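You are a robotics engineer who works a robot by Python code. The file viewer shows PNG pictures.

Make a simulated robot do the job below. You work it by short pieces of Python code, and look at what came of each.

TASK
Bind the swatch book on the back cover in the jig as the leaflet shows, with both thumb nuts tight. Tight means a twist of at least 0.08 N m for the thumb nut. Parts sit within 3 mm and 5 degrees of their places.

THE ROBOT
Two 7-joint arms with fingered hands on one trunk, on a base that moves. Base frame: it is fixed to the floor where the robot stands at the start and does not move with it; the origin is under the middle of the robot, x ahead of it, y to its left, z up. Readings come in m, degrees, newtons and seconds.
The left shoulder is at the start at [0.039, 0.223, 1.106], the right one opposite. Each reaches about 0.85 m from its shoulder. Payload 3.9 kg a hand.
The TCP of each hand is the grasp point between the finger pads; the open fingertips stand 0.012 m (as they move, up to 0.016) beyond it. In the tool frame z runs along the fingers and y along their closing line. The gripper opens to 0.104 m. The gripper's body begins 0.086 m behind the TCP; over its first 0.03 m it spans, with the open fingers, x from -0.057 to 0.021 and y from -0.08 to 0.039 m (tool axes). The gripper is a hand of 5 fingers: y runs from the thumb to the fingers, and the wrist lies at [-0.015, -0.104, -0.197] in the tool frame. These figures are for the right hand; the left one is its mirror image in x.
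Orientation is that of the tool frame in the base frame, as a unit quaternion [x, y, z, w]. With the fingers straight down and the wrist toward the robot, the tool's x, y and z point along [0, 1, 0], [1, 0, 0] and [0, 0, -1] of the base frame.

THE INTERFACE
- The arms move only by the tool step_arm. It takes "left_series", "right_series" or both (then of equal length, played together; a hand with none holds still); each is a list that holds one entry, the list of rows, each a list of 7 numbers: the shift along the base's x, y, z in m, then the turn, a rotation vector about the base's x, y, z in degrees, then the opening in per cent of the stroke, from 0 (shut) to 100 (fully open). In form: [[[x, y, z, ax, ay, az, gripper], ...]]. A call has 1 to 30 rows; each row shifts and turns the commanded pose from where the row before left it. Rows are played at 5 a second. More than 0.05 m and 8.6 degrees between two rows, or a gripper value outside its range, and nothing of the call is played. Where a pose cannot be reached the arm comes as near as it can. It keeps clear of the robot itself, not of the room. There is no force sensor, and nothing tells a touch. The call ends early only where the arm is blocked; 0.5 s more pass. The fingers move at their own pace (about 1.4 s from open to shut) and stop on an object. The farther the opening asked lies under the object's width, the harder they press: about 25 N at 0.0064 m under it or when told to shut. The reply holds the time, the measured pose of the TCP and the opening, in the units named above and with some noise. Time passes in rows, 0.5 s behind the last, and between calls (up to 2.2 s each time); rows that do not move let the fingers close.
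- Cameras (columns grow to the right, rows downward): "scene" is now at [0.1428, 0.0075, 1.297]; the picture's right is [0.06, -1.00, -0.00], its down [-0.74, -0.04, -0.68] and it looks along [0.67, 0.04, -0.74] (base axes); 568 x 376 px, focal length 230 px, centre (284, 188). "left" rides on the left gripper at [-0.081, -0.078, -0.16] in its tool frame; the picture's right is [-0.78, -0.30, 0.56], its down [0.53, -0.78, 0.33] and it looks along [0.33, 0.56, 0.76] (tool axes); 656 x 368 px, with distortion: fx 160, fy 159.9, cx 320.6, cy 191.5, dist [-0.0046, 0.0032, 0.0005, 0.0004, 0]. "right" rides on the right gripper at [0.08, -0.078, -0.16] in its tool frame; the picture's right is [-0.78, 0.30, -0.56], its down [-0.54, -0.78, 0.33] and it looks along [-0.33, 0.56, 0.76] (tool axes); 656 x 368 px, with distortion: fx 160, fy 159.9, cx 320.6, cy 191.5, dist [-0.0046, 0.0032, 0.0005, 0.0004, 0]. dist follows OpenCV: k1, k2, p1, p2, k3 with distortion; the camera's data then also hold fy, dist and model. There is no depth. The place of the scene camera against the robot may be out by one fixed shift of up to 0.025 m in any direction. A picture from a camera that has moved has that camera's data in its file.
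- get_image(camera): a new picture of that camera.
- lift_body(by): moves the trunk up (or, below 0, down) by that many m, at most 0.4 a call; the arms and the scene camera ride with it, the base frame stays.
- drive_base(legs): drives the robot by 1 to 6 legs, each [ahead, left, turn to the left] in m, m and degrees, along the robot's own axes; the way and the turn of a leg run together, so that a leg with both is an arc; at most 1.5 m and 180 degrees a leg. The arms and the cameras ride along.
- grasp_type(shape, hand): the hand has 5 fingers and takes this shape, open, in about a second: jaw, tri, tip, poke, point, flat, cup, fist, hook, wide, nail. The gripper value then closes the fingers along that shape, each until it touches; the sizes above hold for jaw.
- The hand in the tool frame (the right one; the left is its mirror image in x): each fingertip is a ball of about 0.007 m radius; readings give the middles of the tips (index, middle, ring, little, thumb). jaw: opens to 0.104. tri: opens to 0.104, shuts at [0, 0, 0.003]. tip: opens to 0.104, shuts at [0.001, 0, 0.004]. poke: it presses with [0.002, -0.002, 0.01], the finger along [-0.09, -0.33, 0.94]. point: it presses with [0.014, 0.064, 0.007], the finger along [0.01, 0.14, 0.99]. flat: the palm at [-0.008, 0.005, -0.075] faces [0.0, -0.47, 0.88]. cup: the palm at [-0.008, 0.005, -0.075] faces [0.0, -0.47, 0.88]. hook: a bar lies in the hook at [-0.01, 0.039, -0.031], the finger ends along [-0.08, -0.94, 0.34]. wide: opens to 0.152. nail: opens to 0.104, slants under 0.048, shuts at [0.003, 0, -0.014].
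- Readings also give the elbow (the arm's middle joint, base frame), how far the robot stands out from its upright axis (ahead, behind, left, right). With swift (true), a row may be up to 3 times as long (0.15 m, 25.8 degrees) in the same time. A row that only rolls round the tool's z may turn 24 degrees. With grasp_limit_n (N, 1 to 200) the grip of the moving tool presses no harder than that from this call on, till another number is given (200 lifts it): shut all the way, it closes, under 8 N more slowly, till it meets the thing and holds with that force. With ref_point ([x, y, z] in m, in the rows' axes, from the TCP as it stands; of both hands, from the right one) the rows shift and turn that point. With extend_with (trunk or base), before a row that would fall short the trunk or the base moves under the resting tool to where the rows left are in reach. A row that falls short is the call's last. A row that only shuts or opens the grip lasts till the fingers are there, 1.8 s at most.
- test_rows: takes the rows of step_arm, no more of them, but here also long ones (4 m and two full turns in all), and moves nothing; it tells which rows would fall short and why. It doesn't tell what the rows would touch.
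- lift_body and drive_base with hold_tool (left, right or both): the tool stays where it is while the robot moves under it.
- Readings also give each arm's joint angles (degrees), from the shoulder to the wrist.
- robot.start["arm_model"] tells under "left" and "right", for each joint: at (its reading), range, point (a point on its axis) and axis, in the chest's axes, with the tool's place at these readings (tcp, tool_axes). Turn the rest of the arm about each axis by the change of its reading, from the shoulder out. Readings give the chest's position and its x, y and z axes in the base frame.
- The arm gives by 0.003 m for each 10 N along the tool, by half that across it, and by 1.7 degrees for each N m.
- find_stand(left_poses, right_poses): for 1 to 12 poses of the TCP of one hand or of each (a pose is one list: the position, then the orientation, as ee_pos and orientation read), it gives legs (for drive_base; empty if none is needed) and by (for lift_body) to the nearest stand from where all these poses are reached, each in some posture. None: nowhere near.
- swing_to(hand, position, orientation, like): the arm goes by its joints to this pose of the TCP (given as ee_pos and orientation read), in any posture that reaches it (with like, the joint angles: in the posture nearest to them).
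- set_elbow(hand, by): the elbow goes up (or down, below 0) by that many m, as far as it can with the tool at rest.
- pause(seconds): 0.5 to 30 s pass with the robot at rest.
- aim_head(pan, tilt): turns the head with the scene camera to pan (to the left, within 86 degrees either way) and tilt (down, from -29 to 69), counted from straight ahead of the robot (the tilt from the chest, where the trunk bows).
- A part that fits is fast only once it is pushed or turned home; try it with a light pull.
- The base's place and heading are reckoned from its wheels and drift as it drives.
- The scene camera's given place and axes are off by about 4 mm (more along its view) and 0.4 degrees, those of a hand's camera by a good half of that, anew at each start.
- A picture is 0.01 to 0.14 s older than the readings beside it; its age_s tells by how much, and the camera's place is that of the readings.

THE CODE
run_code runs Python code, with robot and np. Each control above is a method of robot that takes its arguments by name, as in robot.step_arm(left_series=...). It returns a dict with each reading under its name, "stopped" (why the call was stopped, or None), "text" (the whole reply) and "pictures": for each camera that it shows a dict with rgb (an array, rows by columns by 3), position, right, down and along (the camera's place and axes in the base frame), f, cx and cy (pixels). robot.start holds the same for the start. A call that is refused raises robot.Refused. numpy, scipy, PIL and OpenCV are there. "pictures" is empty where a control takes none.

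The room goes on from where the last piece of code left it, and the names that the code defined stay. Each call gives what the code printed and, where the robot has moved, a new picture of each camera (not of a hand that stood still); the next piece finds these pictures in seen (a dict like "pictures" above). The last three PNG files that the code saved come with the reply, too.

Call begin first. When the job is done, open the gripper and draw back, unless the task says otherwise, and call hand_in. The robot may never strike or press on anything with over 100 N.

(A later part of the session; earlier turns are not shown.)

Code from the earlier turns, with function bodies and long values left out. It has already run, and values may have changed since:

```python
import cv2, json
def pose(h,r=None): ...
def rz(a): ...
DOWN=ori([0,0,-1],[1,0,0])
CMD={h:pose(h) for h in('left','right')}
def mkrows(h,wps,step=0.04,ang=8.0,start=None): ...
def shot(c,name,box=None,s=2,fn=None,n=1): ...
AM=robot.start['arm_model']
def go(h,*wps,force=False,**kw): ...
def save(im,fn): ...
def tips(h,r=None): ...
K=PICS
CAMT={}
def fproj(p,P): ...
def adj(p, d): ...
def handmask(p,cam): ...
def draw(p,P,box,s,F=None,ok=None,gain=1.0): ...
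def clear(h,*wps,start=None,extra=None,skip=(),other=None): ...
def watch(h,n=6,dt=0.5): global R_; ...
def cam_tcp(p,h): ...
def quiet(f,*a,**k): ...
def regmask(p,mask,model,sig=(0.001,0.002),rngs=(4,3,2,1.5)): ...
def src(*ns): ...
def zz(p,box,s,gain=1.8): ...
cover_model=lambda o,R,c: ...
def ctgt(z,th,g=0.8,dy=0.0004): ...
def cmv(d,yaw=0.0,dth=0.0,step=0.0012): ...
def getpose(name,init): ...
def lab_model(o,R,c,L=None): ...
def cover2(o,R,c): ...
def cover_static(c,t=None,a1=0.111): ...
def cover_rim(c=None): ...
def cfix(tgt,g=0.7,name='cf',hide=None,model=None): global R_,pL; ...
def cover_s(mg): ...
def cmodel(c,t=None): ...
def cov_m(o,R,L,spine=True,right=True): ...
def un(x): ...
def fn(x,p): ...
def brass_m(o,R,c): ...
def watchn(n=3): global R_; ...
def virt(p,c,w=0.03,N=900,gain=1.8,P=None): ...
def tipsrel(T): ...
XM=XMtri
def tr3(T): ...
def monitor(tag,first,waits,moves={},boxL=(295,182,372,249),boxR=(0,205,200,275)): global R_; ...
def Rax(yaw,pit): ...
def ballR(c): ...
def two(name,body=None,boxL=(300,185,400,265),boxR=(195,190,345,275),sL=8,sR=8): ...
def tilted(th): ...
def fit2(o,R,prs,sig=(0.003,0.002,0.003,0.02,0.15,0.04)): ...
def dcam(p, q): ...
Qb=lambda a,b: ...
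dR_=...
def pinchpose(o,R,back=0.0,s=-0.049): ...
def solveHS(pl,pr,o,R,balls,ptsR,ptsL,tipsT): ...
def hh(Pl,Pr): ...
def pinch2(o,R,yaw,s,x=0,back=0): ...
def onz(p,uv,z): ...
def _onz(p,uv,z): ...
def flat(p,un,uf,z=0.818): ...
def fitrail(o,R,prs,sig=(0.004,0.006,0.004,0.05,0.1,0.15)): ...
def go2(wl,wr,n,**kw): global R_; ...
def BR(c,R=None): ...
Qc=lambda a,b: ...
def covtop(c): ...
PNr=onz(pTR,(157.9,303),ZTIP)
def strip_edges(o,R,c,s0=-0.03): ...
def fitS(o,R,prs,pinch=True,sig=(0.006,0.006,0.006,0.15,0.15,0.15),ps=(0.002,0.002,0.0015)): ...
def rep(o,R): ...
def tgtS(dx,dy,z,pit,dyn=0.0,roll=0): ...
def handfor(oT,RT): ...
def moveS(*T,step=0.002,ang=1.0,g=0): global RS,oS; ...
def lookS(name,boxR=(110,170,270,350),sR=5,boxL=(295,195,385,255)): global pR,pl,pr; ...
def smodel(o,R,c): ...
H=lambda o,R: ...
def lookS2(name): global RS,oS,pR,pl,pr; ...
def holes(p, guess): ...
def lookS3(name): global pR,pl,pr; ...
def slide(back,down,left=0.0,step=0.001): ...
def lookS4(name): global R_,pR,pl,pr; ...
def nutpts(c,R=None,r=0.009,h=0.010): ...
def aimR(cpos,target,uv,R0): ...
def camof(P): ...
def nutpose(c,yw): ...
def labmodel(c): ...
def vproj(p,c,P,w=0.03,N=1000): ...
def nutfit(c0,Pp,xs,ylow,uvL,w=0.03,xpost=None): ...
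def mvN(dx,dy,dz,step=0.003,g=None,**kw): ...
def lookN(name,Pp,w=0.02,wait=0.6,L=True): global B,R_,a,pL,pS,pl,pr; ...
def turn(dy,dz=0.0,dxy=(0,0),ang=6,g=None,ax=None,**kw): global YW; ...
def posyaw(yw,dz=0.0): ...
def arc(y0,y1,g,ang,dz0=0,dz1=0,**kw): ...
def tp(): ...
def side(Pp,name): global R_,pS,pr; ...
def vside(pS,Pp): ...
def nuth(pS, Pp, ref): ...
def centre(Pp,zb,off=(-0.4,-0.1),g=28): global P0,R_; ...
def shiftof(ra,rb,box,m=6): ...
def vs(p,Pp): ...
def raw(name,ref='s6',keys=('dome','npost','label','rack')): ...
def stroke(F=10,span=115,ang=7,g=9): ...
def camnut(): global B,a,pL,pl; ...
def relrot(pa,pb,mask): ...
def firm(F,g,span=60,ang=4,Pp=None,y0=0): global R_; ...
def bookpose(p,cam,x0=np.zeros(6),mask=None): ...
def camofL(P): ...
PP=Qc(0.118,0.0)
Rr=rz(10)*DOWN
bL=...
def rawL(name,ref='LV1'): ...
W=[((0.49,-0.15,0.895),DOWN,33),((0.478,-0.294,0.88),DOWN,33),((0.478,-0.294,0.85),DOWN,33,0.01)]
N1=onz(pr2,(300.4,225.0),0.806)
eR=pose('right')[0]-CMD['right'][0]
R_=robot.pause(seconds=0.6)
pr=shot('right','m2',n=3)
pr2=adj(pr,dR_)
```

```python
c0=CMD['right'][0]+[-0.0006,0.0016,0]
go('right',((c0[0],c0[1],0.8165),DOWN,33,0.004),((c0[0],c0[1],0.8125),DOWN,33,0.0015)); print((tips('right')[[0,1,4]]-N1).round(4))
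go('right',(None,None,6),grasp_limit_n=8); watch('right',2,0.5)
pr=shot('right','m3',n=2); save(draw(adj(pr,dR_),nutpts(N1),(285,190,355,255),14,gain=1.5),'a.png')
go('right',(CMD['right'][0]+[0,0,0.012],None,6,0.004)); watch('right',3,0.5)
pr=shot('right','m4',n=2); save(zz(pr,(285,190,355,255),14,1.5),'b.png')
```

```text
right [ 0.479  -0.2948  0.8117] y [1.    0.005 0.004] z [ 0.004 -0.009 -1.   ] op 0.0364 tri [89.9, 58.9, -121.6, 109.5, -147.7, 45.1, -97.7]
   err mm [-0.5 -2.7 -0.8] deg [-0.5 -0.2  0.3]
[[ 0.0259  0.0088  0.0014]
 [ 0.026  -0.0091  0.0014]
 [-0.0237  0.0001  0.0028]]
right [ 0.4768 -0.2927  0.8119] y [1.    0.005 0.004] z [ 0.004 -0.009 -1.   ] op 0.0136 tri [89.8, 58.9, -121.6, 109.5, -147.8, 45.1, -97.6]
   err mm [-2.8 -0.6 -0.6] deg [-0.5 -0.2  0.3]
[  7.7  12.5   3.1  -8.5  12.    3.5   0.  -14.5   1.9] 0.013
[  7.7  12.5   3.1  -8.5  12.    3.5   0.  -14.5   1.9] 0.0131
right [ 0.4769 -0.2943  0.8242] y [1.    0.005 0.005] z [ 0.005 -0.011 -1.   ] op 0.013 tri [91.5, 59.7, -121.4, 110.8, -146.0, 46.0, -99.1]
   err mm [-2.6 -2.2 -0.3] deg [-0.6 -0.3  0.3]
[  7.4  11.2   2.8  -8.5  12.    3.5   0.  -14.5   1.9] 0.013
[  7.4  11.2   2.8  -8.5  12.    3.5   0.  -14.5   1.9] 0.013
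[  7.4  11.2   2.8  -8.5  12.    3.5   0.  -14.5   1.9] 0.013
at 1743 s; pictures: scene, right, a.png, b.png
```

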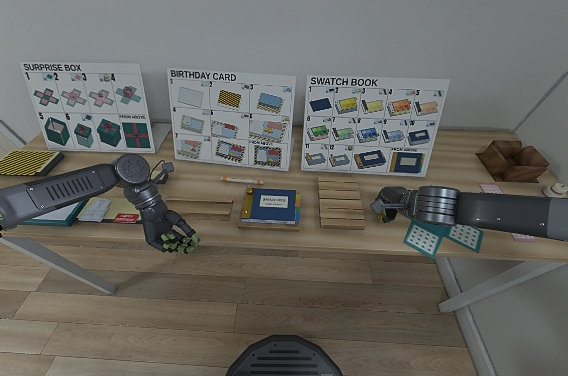

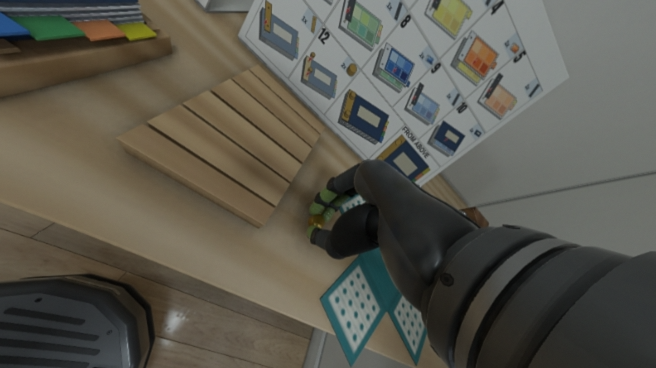

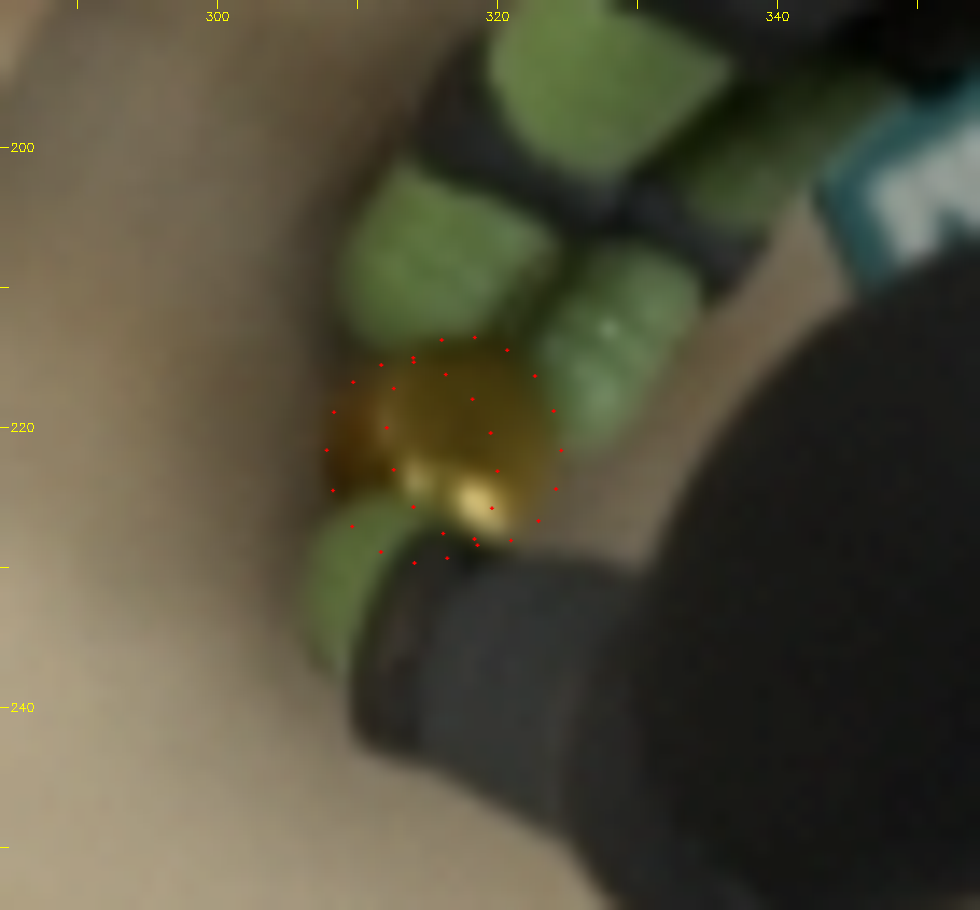

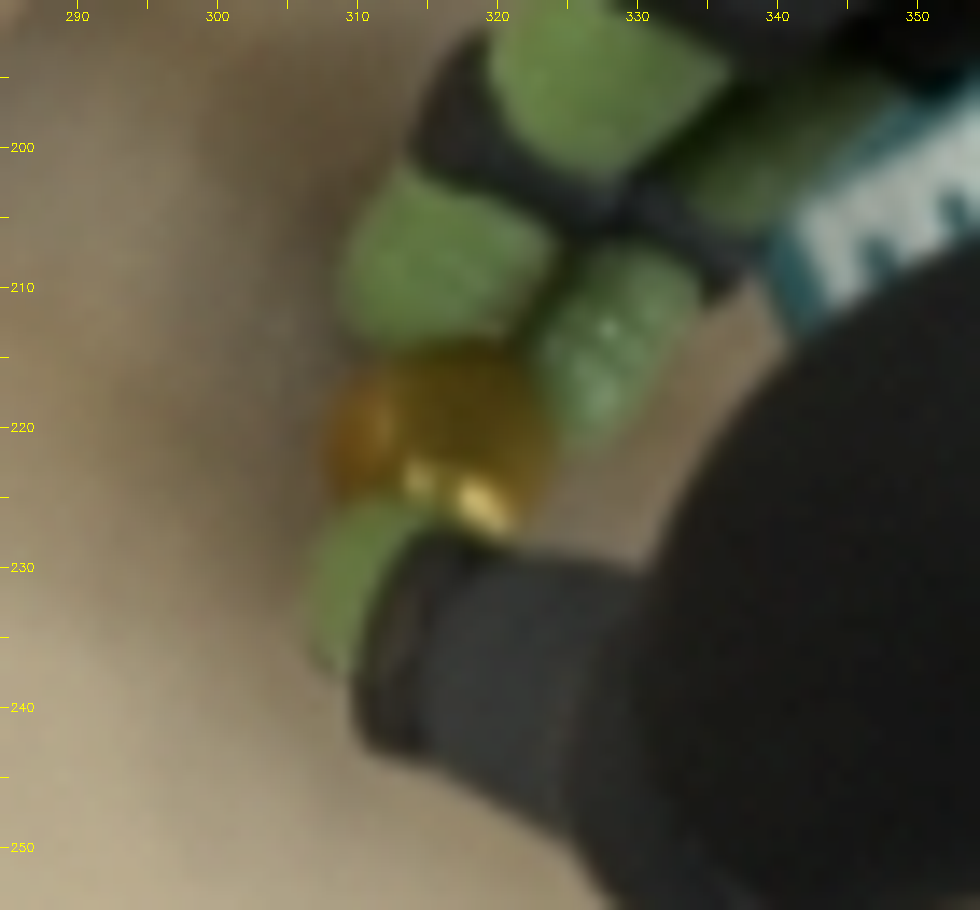

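```python
R_=robot.pause(seconds=0.5)
p=shot('right','n2a',n=2); q=shot('left','LV3',n=3)
print(pose('right')[0], pose('left')[0]); print(rawL('LV3','LV2'))
save(zz(p,(280,190,360,250),10),'a.png'); save(zz(q,(440,200,656,290),5),'b.png')
```

```text
[ 0.4768 -0.2946  0.824 ] [0.3794 0.214  0.849 ]
{'foreNear': (-0.46, -0.24), 'labelFar': (-0.31, -0.16), 'nut': (-0.37, -0.37), 'rail': (-0.73, -0.59), 'npost': (-0.58, -0.5)}
at 1743 s; pictures: scene, a.png, b.png
```

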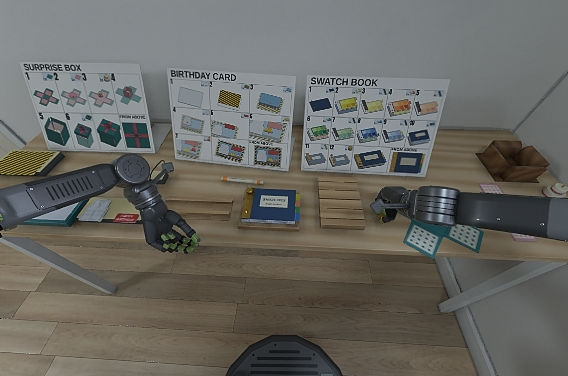

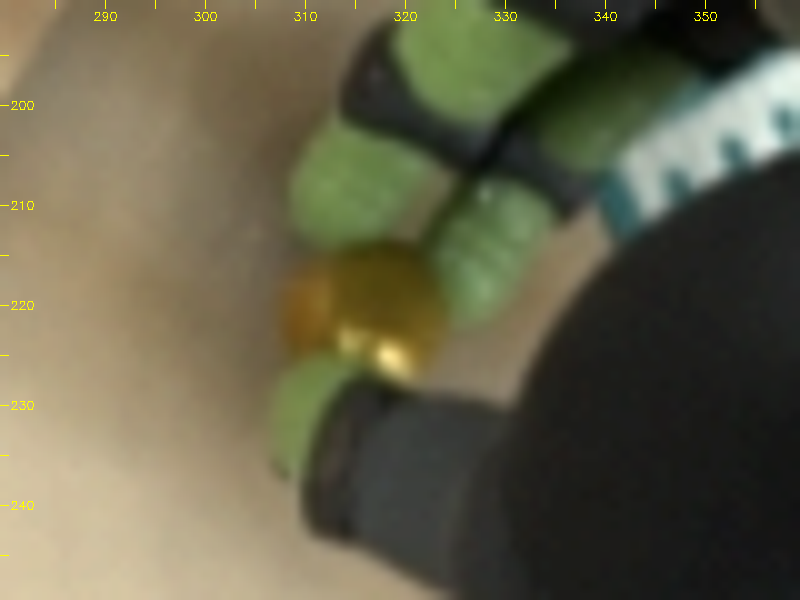

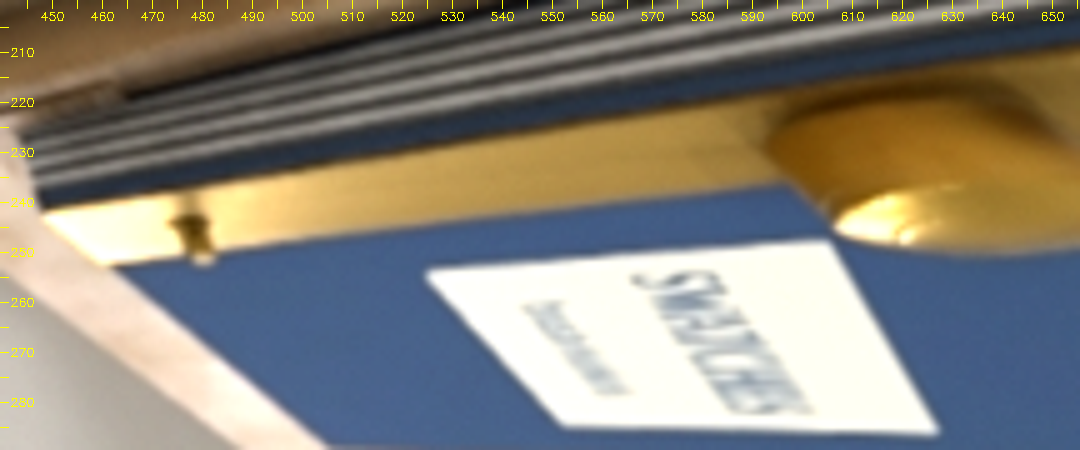

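```python
NTR=np.array([-0.0005,-0.0007,0.006])
def nposeR(c,yw): R=rz(yw)*DOWN; return np.array(c)-R.apply(NTR),R
W=[((0.4795,-0.2921,0.90),DOWN,None,0.015),((0.4754,-0.1,0.905),rz(25)*DOWN,None,0.03),(nposeR([0.4754,0.093,0.885],45)[0],rz(45)*DOWN,None,0.03)]
clear('right',*W,other=CMD['left'])
rows,end,g=mkrows('right',W,0.04,8); print(len(rows), robot.test_rows(right_series=[rows])['text'][:400])
for yw in (-30,-20,0,30,45,55,65,75):
    P=nposeR([0.4754,0.093,0.852],yw); print(yw,hh(CMD['left'],P)[0])
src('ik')
```

```text
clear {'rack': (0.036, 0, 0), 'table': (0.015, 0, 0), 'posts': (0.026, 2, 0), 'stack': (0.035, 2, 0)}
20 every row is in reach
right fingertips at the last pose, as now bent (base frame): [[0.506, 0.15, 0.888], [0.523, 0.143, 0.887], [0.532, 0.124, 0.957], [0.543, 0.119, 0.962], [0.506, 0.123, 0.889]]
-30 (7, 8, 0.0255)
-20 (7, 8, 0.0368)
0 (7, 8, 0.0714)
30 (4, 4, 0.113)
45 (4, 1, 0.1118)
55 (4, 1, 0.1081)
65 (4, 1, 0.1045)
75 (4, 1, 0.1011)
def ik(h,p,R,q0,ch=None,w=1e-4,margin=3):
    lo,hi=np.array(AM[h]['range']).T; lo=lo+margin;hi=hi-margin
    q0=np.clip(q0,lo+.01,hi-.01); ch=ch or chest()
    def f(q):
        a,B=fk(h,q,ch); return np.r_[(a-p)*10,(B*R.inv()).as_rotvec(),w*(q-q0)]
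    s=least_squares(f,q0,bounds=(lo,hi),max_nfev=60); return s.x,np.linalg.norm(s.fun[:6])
at 1743 s; pictures: scene
```

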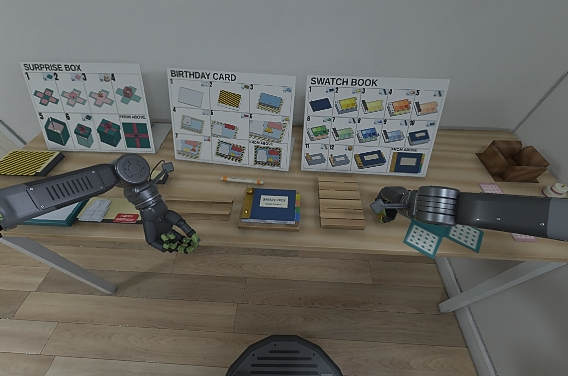

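```python
go('right',*W); R_=robot.pause(seconds=0.6)
print(np.round(R_['right_joints'],1) if 'right_joints' in R_ else [k for k in R_])
print((np.array(R_['right_fingertips'])[[0,1,4]]*1000).round(1).tolist())
p=shot('right','n2b',n=3); q=shot('left','n2bL',n=3)
save(zz(p,(0,0,656,368),2,1.4),'a.png'); save(zz(q,(400,200,656,368),4,1.4),'b.png')
```

```text
right [0.4734 0.0935 0.8909] y [0.702 0.712 0.005] z [ 0.013 -0.006 -1.   ] op 0.0123 tri [95.5, 9.3, -111.8, 92.9, -120.6, 42.7, -123.7]
   err mm [-2.2 -0.4 -0.1] deg [-0.4 -0.7  0.4]
['stopped', 'text', 'clock', 'left_ee_pos', 'left_orientation', 'left_opening', 'left_shape', 'left_fingertips', 'left_joint angles', 'left_elbow', 'right_ee_pos', 'right_orientation', 'right_opening', 'right_shape', 'right_fingertips', 'right_joint angles', 'right_elbow', 'trunk travel left (down, up)', 'robot x, y, heading', 'stands out', 'chest position', 'chest axes', 'head pan, tilt', 'pictures']
[[9.5, 11.2, 3.3], [-8.8, 11.5, 4.4], [0.0, -14.5, 1.9]]
at 1748 s; pictures: scene, right, a.png, b.png
```

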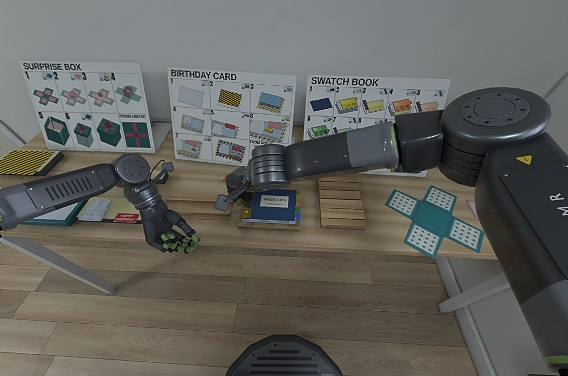

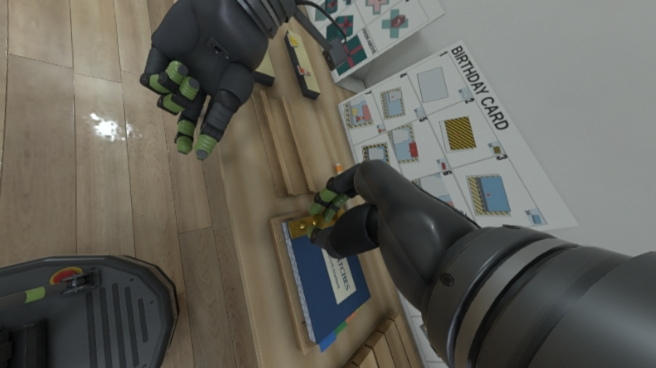

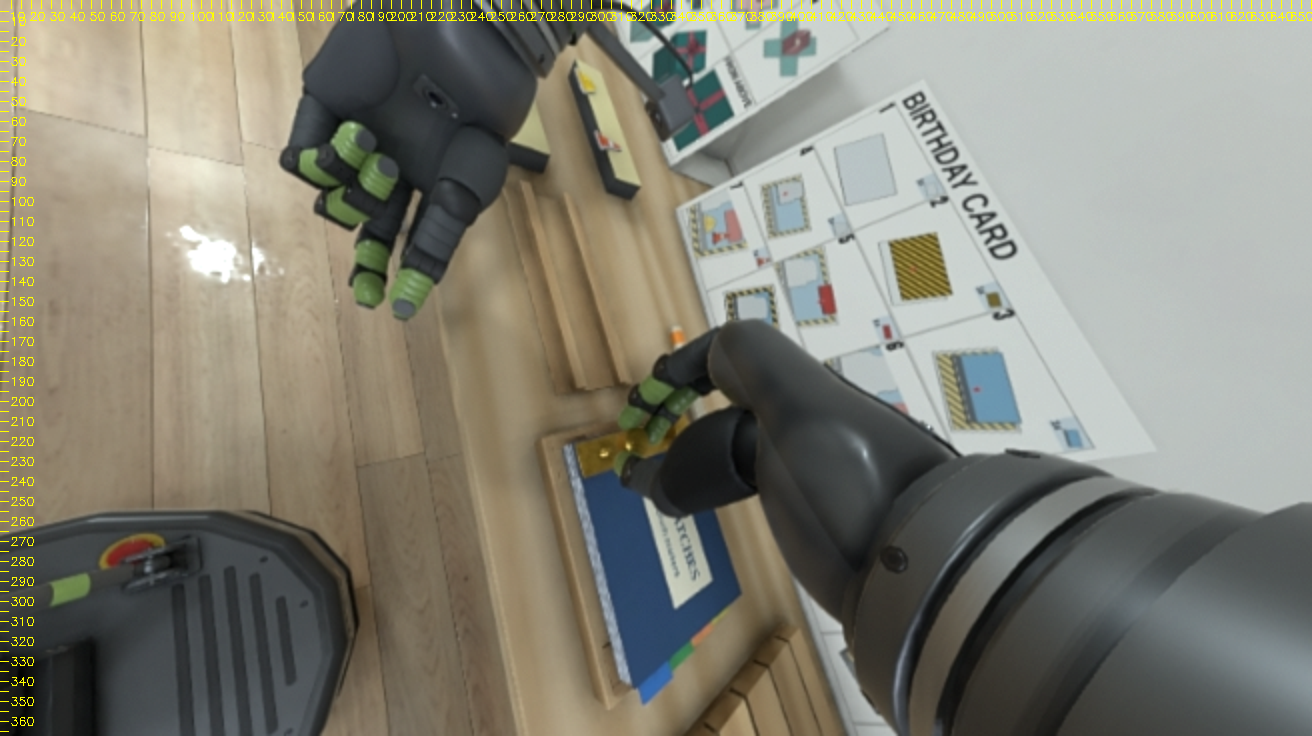

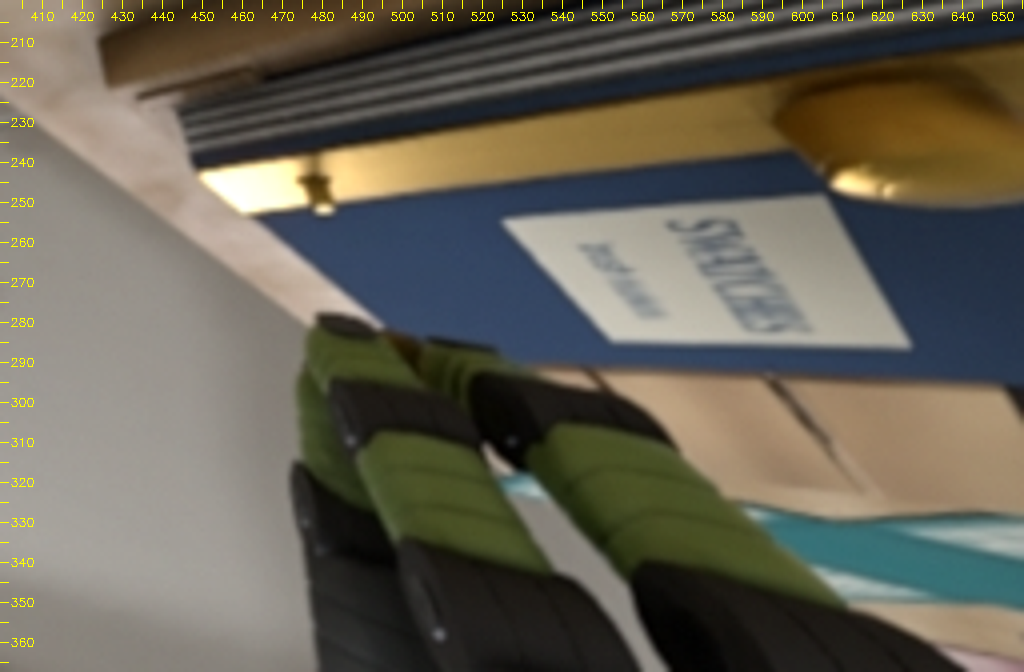

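```python
save(zz(p,(280,190,360,250),10),'a.png')
save(zz(q,(460,225,540,325),9,2.2),'b.png')
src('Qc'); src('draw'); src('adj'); print(dR_); print(CAMT)
print([k for k in K.keys()][-30:])
```

```text
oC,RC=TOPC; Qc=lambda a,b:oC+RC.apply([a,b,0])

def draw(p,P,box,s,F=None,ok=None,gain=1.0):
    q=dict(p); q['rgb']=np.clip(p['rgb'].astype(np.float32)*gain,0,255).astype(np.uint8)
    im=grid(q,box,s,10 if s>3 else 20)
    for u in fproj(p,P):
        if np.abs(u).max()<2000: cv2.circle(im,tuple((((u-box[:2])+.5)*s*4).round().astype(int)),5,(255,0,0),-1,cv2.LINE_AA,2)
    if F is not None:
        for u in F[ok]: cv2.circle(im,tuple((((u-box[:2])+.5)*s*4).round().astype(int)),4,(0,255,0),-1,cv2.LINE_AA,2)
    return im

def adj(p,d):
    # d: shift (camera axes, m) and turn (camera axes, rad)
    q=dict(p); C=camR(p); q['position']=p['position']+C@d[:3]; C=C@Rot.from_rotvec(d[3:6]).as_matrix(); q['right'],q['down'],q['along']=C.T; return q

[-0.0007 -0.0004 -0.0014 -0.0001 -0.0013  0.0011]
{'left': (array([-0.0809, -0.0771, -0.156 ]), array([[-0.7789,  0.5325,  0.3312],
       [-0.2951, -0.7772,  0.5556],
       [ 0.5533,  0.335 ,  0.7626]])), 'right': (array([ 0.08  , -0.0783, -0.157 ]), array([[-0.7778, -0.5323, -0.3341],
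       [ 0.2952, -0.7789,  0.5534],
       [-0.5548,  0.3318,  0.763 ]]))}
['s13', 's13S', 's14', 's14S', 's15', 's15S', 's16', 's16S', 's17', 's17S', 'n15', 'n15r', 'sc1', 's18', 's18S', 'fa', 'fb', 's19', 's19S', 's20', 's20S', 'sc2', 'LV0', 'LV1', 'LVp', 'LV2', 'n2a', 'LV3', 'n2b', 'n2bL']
at 1748 s; pictures: a.png, b.png
```

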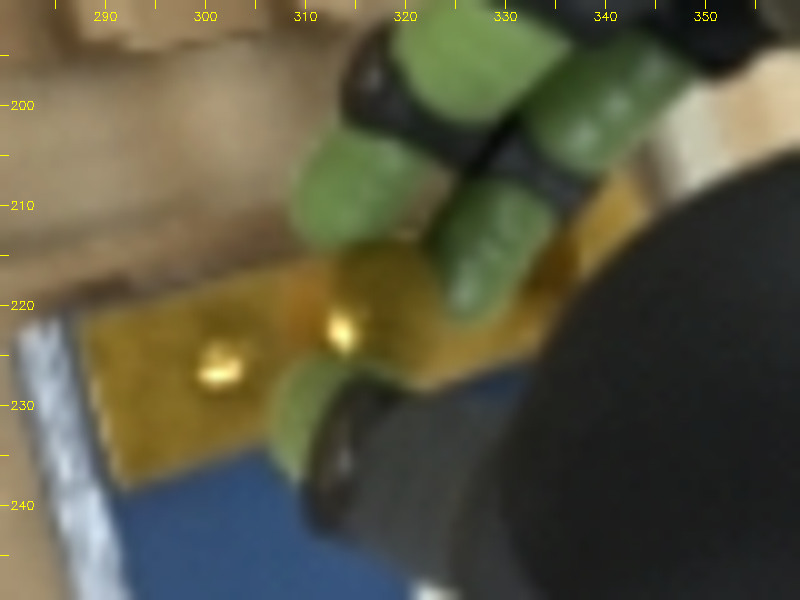

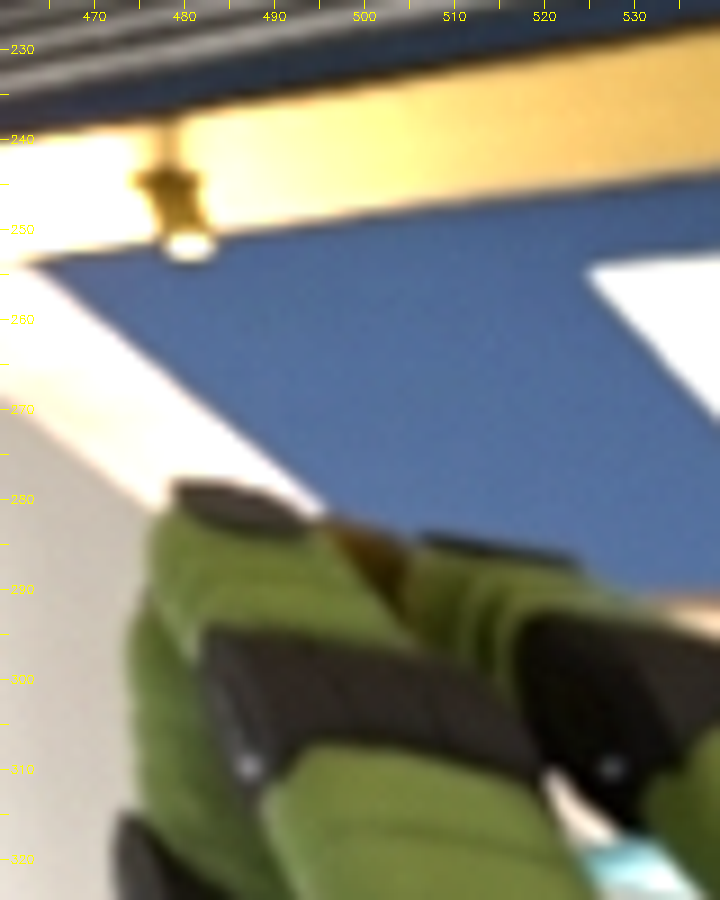

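```python
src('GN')
XMR=np.roll(XM[:,::-1],-14,1)
mR=(XMR|handmask(p,'right'))
pR=regmask(adj(p,dR_),mR,labmodel,sig=(0.002,0.004),rngs=(5,4,3,2,1.5))
a,B=cam_tcp(pR,'right'); c=a+B.apply(NTR); print(a,c, (c-PNr)*1000)
im=draw(pR,np.vstack([pR['static'],nutpts(c),PNr,[*PNr[:2],0.8427]]),(270,190,400,350),6,gain=1.6); save(im,'a.png')
qm=np.zeros(q['rgb'].shape[:2],np.uint8); cv2.fillPoly(qm,[np.array([[470,275],[530,281],[575,300],[615,350],[656,360],[656,368],[470,368]])],1)
print(q['position'])
save(draw(q,np.vstack([labmodel(None)[0],nutpts(c),PNr,[*PNr[:2],0.8427]]),(430,190,656,330),5,gain=1.3),'b.png')
```

```text
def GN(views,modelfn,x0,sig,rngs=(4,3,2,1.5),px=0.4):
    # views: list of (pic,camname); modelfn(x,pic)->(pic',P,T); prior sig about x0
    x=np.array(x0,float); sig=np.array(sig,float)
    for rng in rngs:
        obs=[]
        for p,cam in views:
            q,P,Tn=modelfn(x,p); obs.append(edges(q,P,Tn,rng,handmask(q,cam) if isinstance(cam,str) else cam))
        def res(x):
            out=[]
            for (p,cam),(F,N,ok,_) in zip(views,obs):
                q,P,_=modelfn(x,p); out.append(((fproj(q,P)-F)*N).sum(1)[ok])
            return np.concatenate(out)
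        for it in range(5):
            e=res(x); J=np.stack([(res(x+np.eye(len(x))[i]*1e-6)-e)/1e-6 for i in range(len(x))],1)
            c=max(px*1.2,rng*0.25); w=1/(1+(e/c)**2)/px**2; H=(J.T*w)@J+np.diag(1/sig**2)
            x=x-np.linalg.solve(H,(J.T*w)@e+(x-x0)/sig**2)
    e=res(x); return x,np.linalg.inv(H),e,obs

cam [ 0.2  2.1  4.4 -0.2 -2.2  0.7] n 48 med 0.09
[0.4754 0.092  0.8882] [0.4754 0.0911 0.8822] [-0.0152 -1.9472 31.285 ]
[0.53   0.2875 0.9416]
at 1748 s; pictures: a.png, b.png
```

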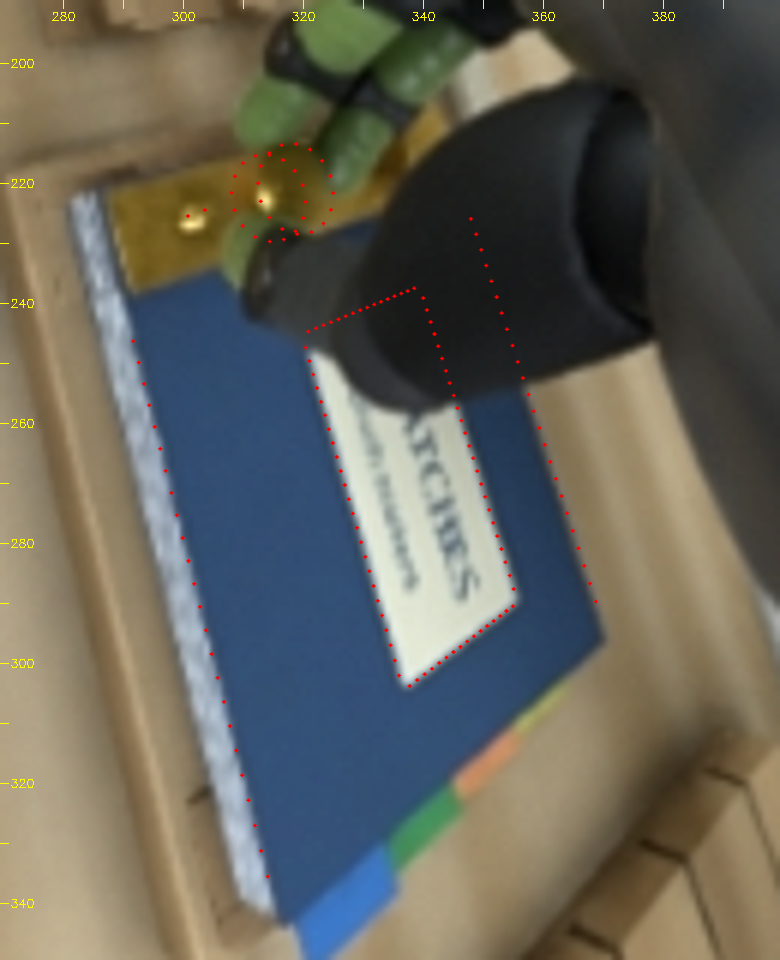

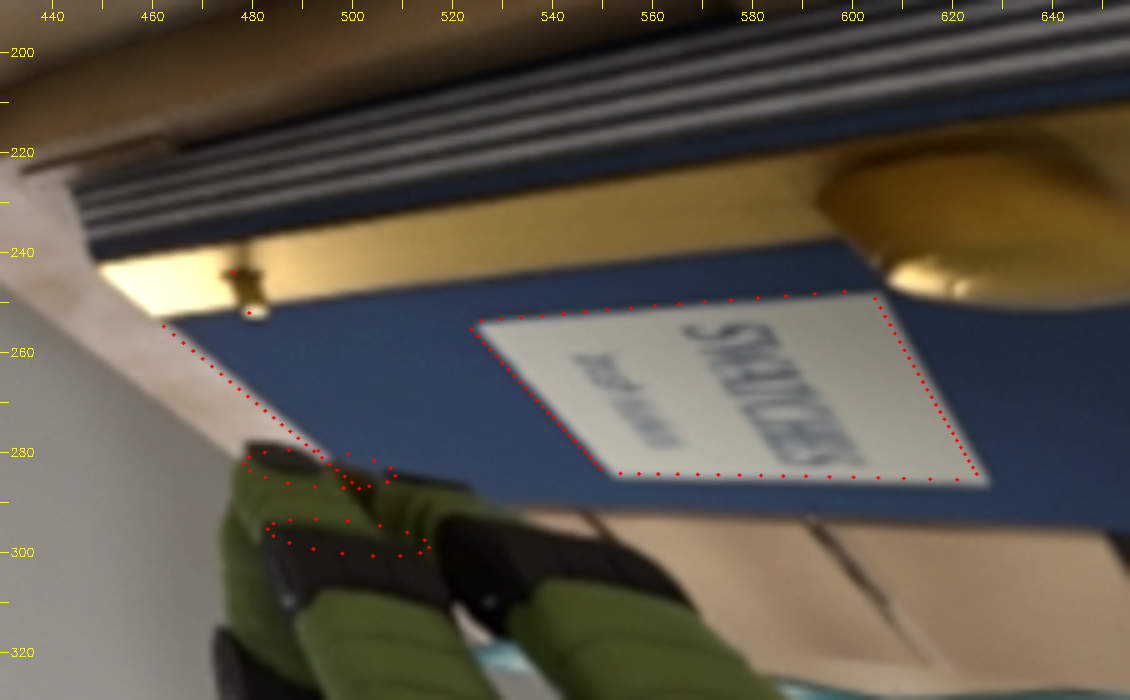

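```python
q0=K['LV3']; pLV=regmask(q0,np.zeros(q0['rgb'].shape[:2],np.uint8),labmodel,sig=(0.002,0.004),rngs=(5,4,3,2,1.5))
dLV=dcam(q0,pLV)
print(fproj(pLV,np.array([PNr,[*PNr[:2],0.8427]])))
PR0=np.array([0.4754+0.001,0.093+0.001,0.8509+0.010+0.005+0.001])
go('right',(*nposeR(PR0,5),None,0.004),ang=6); R_=robot.pause(seconds=0.6)
def lookR(name,Pp=PNr,w=0.02):
    global p,q,pR,pLq,a,B
    p=shot('right',name,n=3); q=shot('left',name+'L',n=3)
    pR=quiet(regmask,adj(p,dR_),(XMR|handmask(p,'right')),labmodel,sig=(0.002,0.004),rngs=(5,4,3,2,1.5)); a,B=cam_tcp(pR,'right'); c=a+B.apply(NTR)
    pLq=dict(pLV); pLq['rgb']=q['rgb']; 
    P=np.vstack([nutpts(c),Pp,[*Pp[:2],0.8427]])
    save(virt(pLq,Pp+[0,0,0.004],w,1000,1.9,P=P),'a.png')
    save(draw(pR,P,(295,202,345,247),16,gain=1.7),'b.png')
    print('nut-post',((c-Pp)*1000).round(1),'bottom over brass',round((c[2]-0.005-0.8427)*1000,1),'tips',(np.array(R_['right_fingertips'])[[0,1,4]]*1000).round(1).tolist(),'err',((pose('right')[0]-CMD['right'][0])*1000).round(1),'cam-read',((a-pose('right')[0])*1000).round(1))
    print(rawL(name+'L','LV3'))
    return c
c=lookR('n2c',w=0.03)
```

```text
cam [-0.9  0.2 -2.1 -0.7 -5.2 -4.5] n 104 med 0.07
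[[480.6263 251.6503]
 [477.4029 243.5827]]
right [0.4754 0.0936 0.8716] y [ 0.996  0.093 -0.   ] z [ 0.001 -0.012 -1.   ] op 0.0123 tri [90.5, 0.2, -109.2, 89.7, -130.5, 72.0, -82.6]
   err mm [-1.7 -1.  -1.3] deg [-0.7 -0.1  0.4]
numpy/_core/fromnumeric.py:3860: RuntimeWarning: Mean of empty slice.
  return _methods._mean(a, axis=axis, dtype=dtype,
numpy/_core/_methods.py:144: RuntimeWarning: invalid value encountered in scalar divide
  ret = ret.dtype.type(ret / rcount)
nut-post [-0.6 -0.5 18.7] bottom over brass 21.9 tips [[9.5, 11.2, 3.3], [-8.8, 11.5, 4.4], [0.0, -14.5, 1.9]] err [-1.6 -0.8 -1.2] cam-read [-0.  -0.6  3.9]
{'foreNear': (0.41, 0.1), 'labelFar': (nan, nan), 'nut': (-0.01, 1.08), 'rail': (0.9, 0.3), 'npost': (0.48, 0.48)}
at 1751 s; pictures: scene, right, a.png, b.png
```

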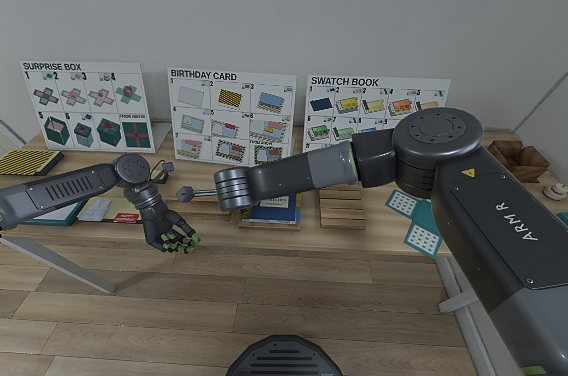

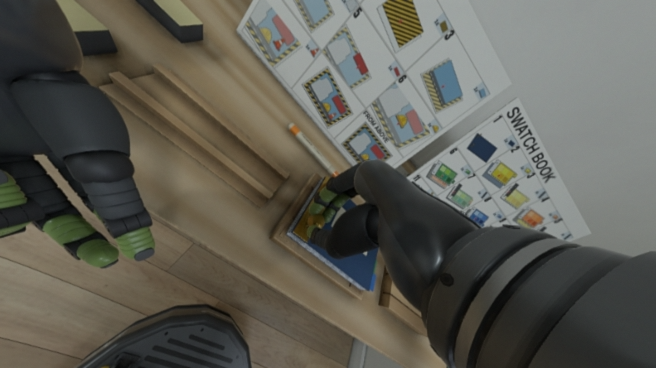

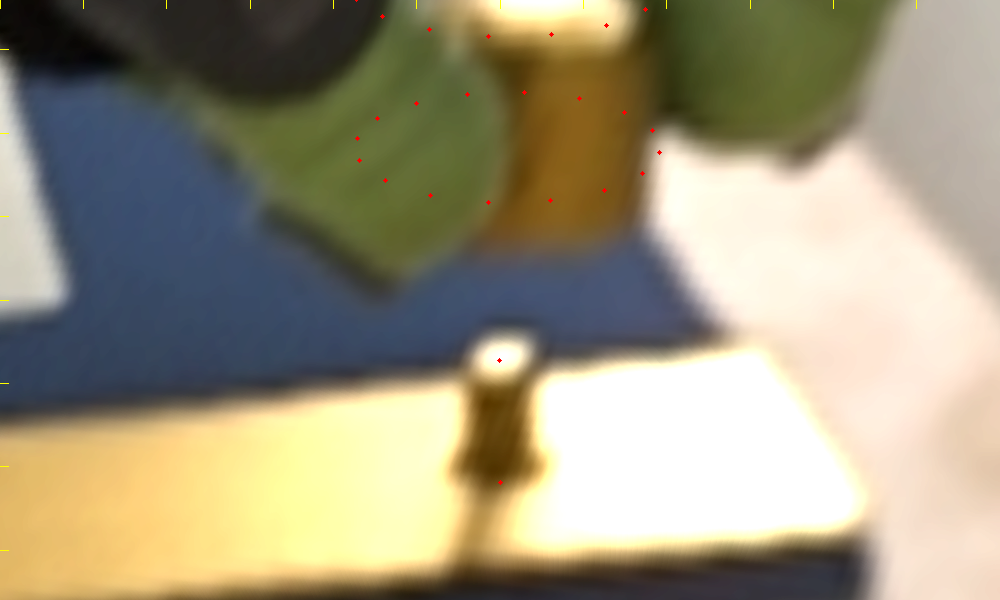

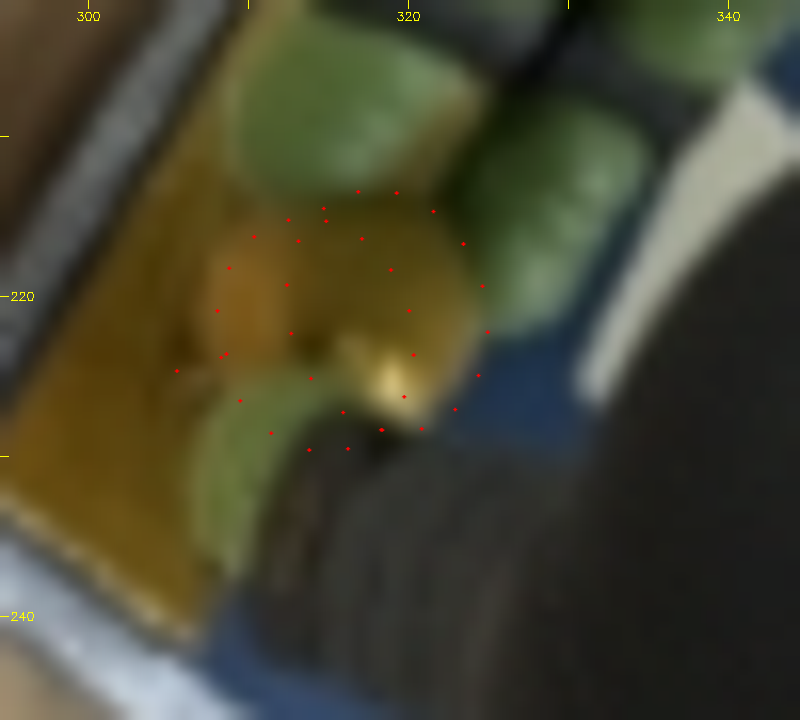

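```python
def rdN(): a,B=pose('right'); return a+B.apply(NTR)
COMPR=np.array([[-20,0,0,0],[60,0,0,0]],float)
def posyR(yw,dz=0.0):
    d=np.array([np.interp(yw,COMPR[:,0],COMPR[:,i]) for i in(1,2,3)])/1000; R=rz(yw)*DOWN; return PR0+d+[0,0,dz/1000]-R.apply(NTR),R
def arcR(y0,y1,g,ang,dz0=0,dz1=0,**kw):
    n=int(np.ceil(abs(y1-y0)/ang)); W=[(*posyR(y0+(y1-y0)*i/n,dz0+(dz1-dz0)*i/n),g) for i in range(1,n+1)]
    go('right',*W,ang=ang+0.05,quiet=True,**kw)
PR0=PR0-[0,0,0.003]
print(AM['right']['range'])
arcR(5,55,None,6)
ims=[];log=[]
y=55
for y1 in (55,40,25,10,-5,-15):
    if y1!=y: arcR(y,y1,None,5)
    y=y1; cs=[]
    for i in range(2): R_=robot.pause(seconds=0.5); cs.append(rdN())
    c=np.mean(cs,0); log.append((y,*((c-PR0)*1000)))
    q=shot('left','cal%d'%y,n=2); p=shot('right','calr%d'%y,n=2); pLq=dict(pLV); pLq['rgb']=q['rgb']
    ims.append(virt(pLq,PNr+[0,0,0.006],0.022,480,1.9,P=np.vstack([nutpts(c),PNr])))
    print(y,((c-PNr)*1000).round(1),((c-PR0)*1000).round(1),(pose('right')[1]*CMD['right'][1].inv()).as_rotvec(degrees=True).round(1),np.round(R_['right_joint angles'],0))
save(np.vstack([np.hstack(ims[:3]),np.hstack(ims[3:])]),'a.png')
save(np.vstack([np.hstack([zz(K['calr%d'%y],(295,202,345,247),9,1.8) for y in ys]) for ys in((55,40,25),(10,-5,-15))]),'b.png')
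```

```text
[[-66.0, 170.0], [-23.0, 147.0], [-147.0, 147.0], [2.0, 144.0], [-164.0, 164.0], [-115.0, 115.0], [-172.0, 172.0]]
55 [-0.6 -1.7 12.5] [-1.6 -2.7 -0.5] [-0.1 -0.5  0.3] [  94.    9. -116.   88. -113.   32. -139.]
40 [ 0.1 -0.8 12.3] [-1.  -1.8 -0.7] [-0.5 -0.6  0.3] [  92.    8. -113.   91. -126.   44. -116.]
25 [-0.4 -1.  12.5] [-1.4 -2.  -0.5] [-0.6 -0.7  0.4] [  91.    5. -111.   92. -132.   57.  -99.]
10 [ 0.1 -0.8 12. ] [-0.9 -1.8 -1. ] [-0.8 -0.2  0.2] [  90.    1. -110.   90. -132.   68.  -86.]
-5 [-0.5 -0.3 12.7] [-1.5 -1.3 -0.3] [-0.8 -0.1  0.2] [  87.   -2. -106.   86. -132.   80.  -77.]
-15 [-0.4 -0.8 12.1] [-1.4 -1.8 -0.9] [-0.9 -0.2  0. ] [  81.   -4.  -99.   83. -136.   91.  -74.]
at 1765 s; pictures: scene, right, a.png, b.png
```

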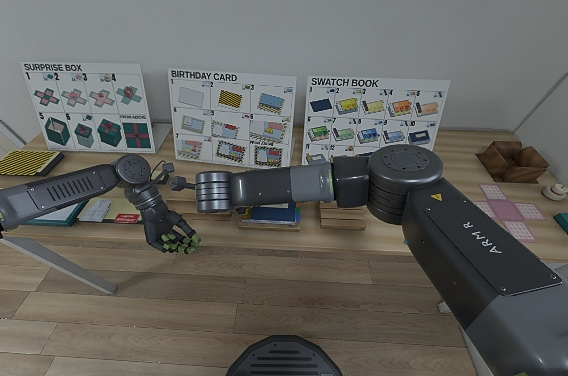

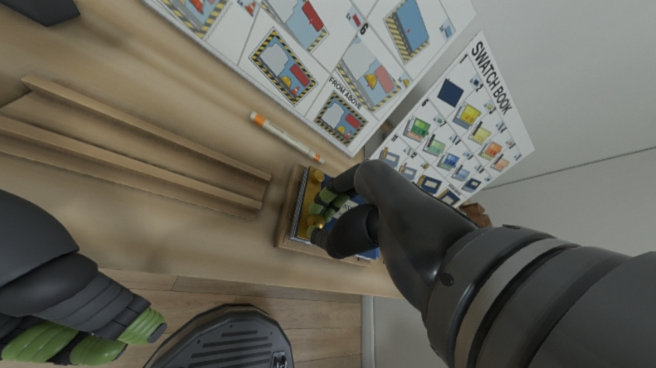

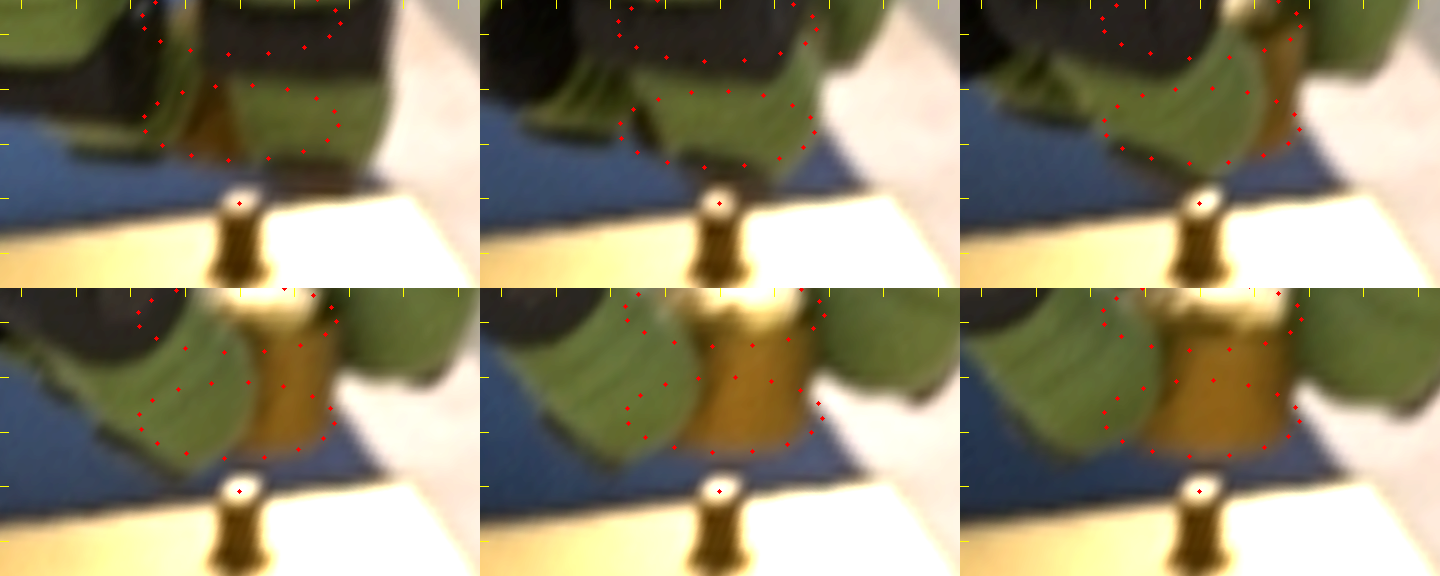

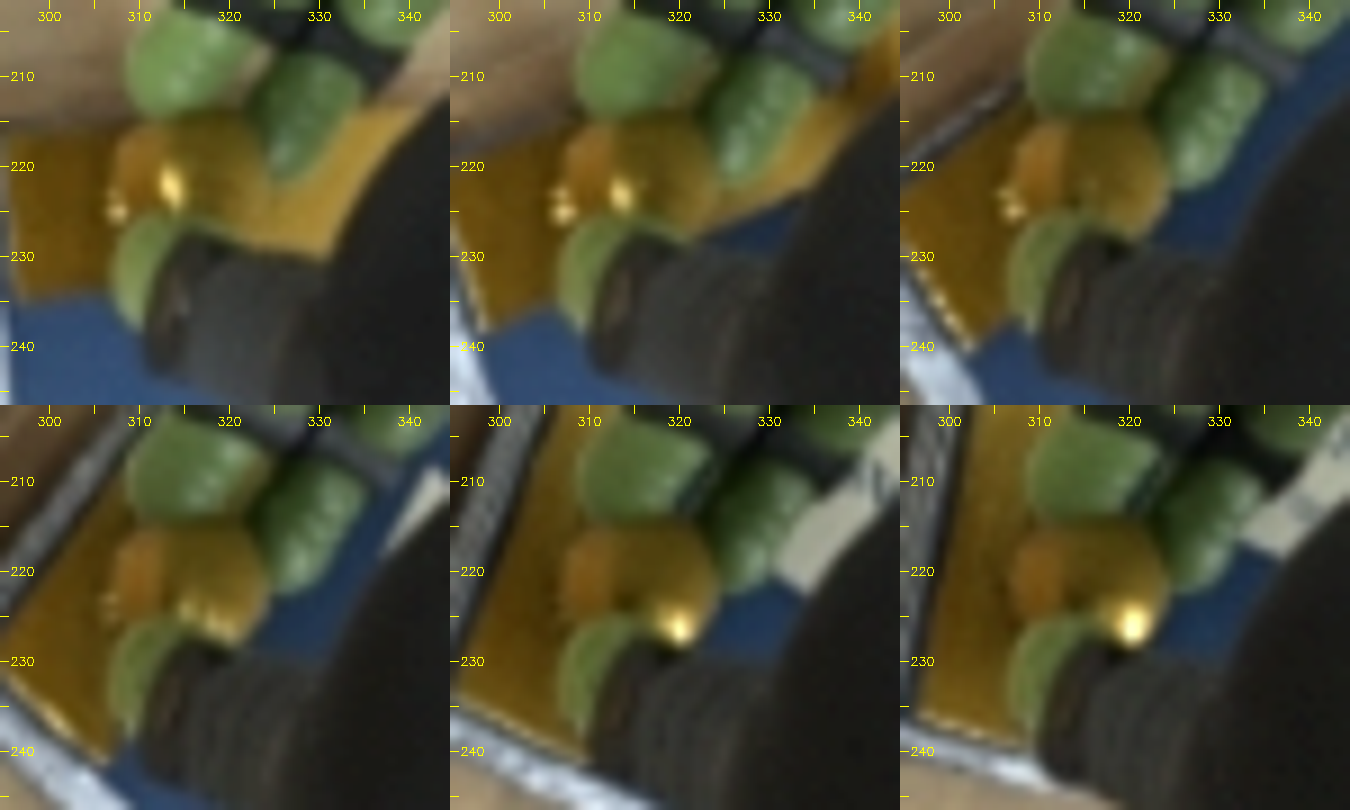

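```python
COMPR=np.array([[-15,0,0,0],[40,0,0,0],[55,0.2,0.7,0]],float)
def sideL(name,w=0.016,N=480,gain=1.9,mark=True,wait=0.5):
    global R_,q,pLq,c
    R_=robot.pause(seconds=wait); q=shot('left',name,n=3); pLq=dict(pLV); pLq['rgb']=q['rgb']; c=rdN()
    print(name,'nut-post',((c-PNr)*1000).round(1)[:2],'bottom over brass',round((c[2]-0.005-0.8427)*1000,1),'err',((pose('right')[0]-CMD['right'][0])*1000).round(1),'tips',tpR())
    return virt(pLq,PNr+[0,0,0.0],w,N,gain,P=np.vstack([nutpts(c),PNr,[*PNr[:2],0.8427]]) if mark else None)
def tpR(): return (np.array(R_['right_fingertips'])[[0,1,4]]*1000).round(1).tolist()
PR0=PR0+[0,0.0006,0]
ims=[]
for i,dz in enumerate((-5.5,-2,-1.5)):
    PR0=PR0+[0,0,dz/1000]; go('right',(*posyR(-15),None,0.0015),quiet=True); ims.append(sideL('in%d'%i))
save(np.hstack(ims),'a.png')
p=shot('right','inr',n=2); save(zz(p,(295,202,345,247),12,1.8),'b.png')
```

```text
in0 nut-post [0.1 0. ] bottom over brass 10.7 err [-0.9 -1.5 -0. ] tips [[9.5, 11.2, 3.3], [-8.9, 11.2, 3.8], [0.1, -14.1, 2.9]]
in1 nut-post [-1.7  0.7] bottom over brass 7.9 err [-2.7 -0.8 -0.8] tips [[8.2, 10.5, 3.1], [-8.9, 11.2, 3.8], [-0.1, -13.5, 2.8]]
in2 nut-post [-1.2 -1.1] bottom over brass 5.8 err [-2.3 -2.5 -1.4] tips [[8.2, 10.5, 3.1], [-8.9, 11.2, 3.8], [-0.1, -13.5, 2.8]]
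at 1769 s; pictures: scene, right, a.png, b.png
```

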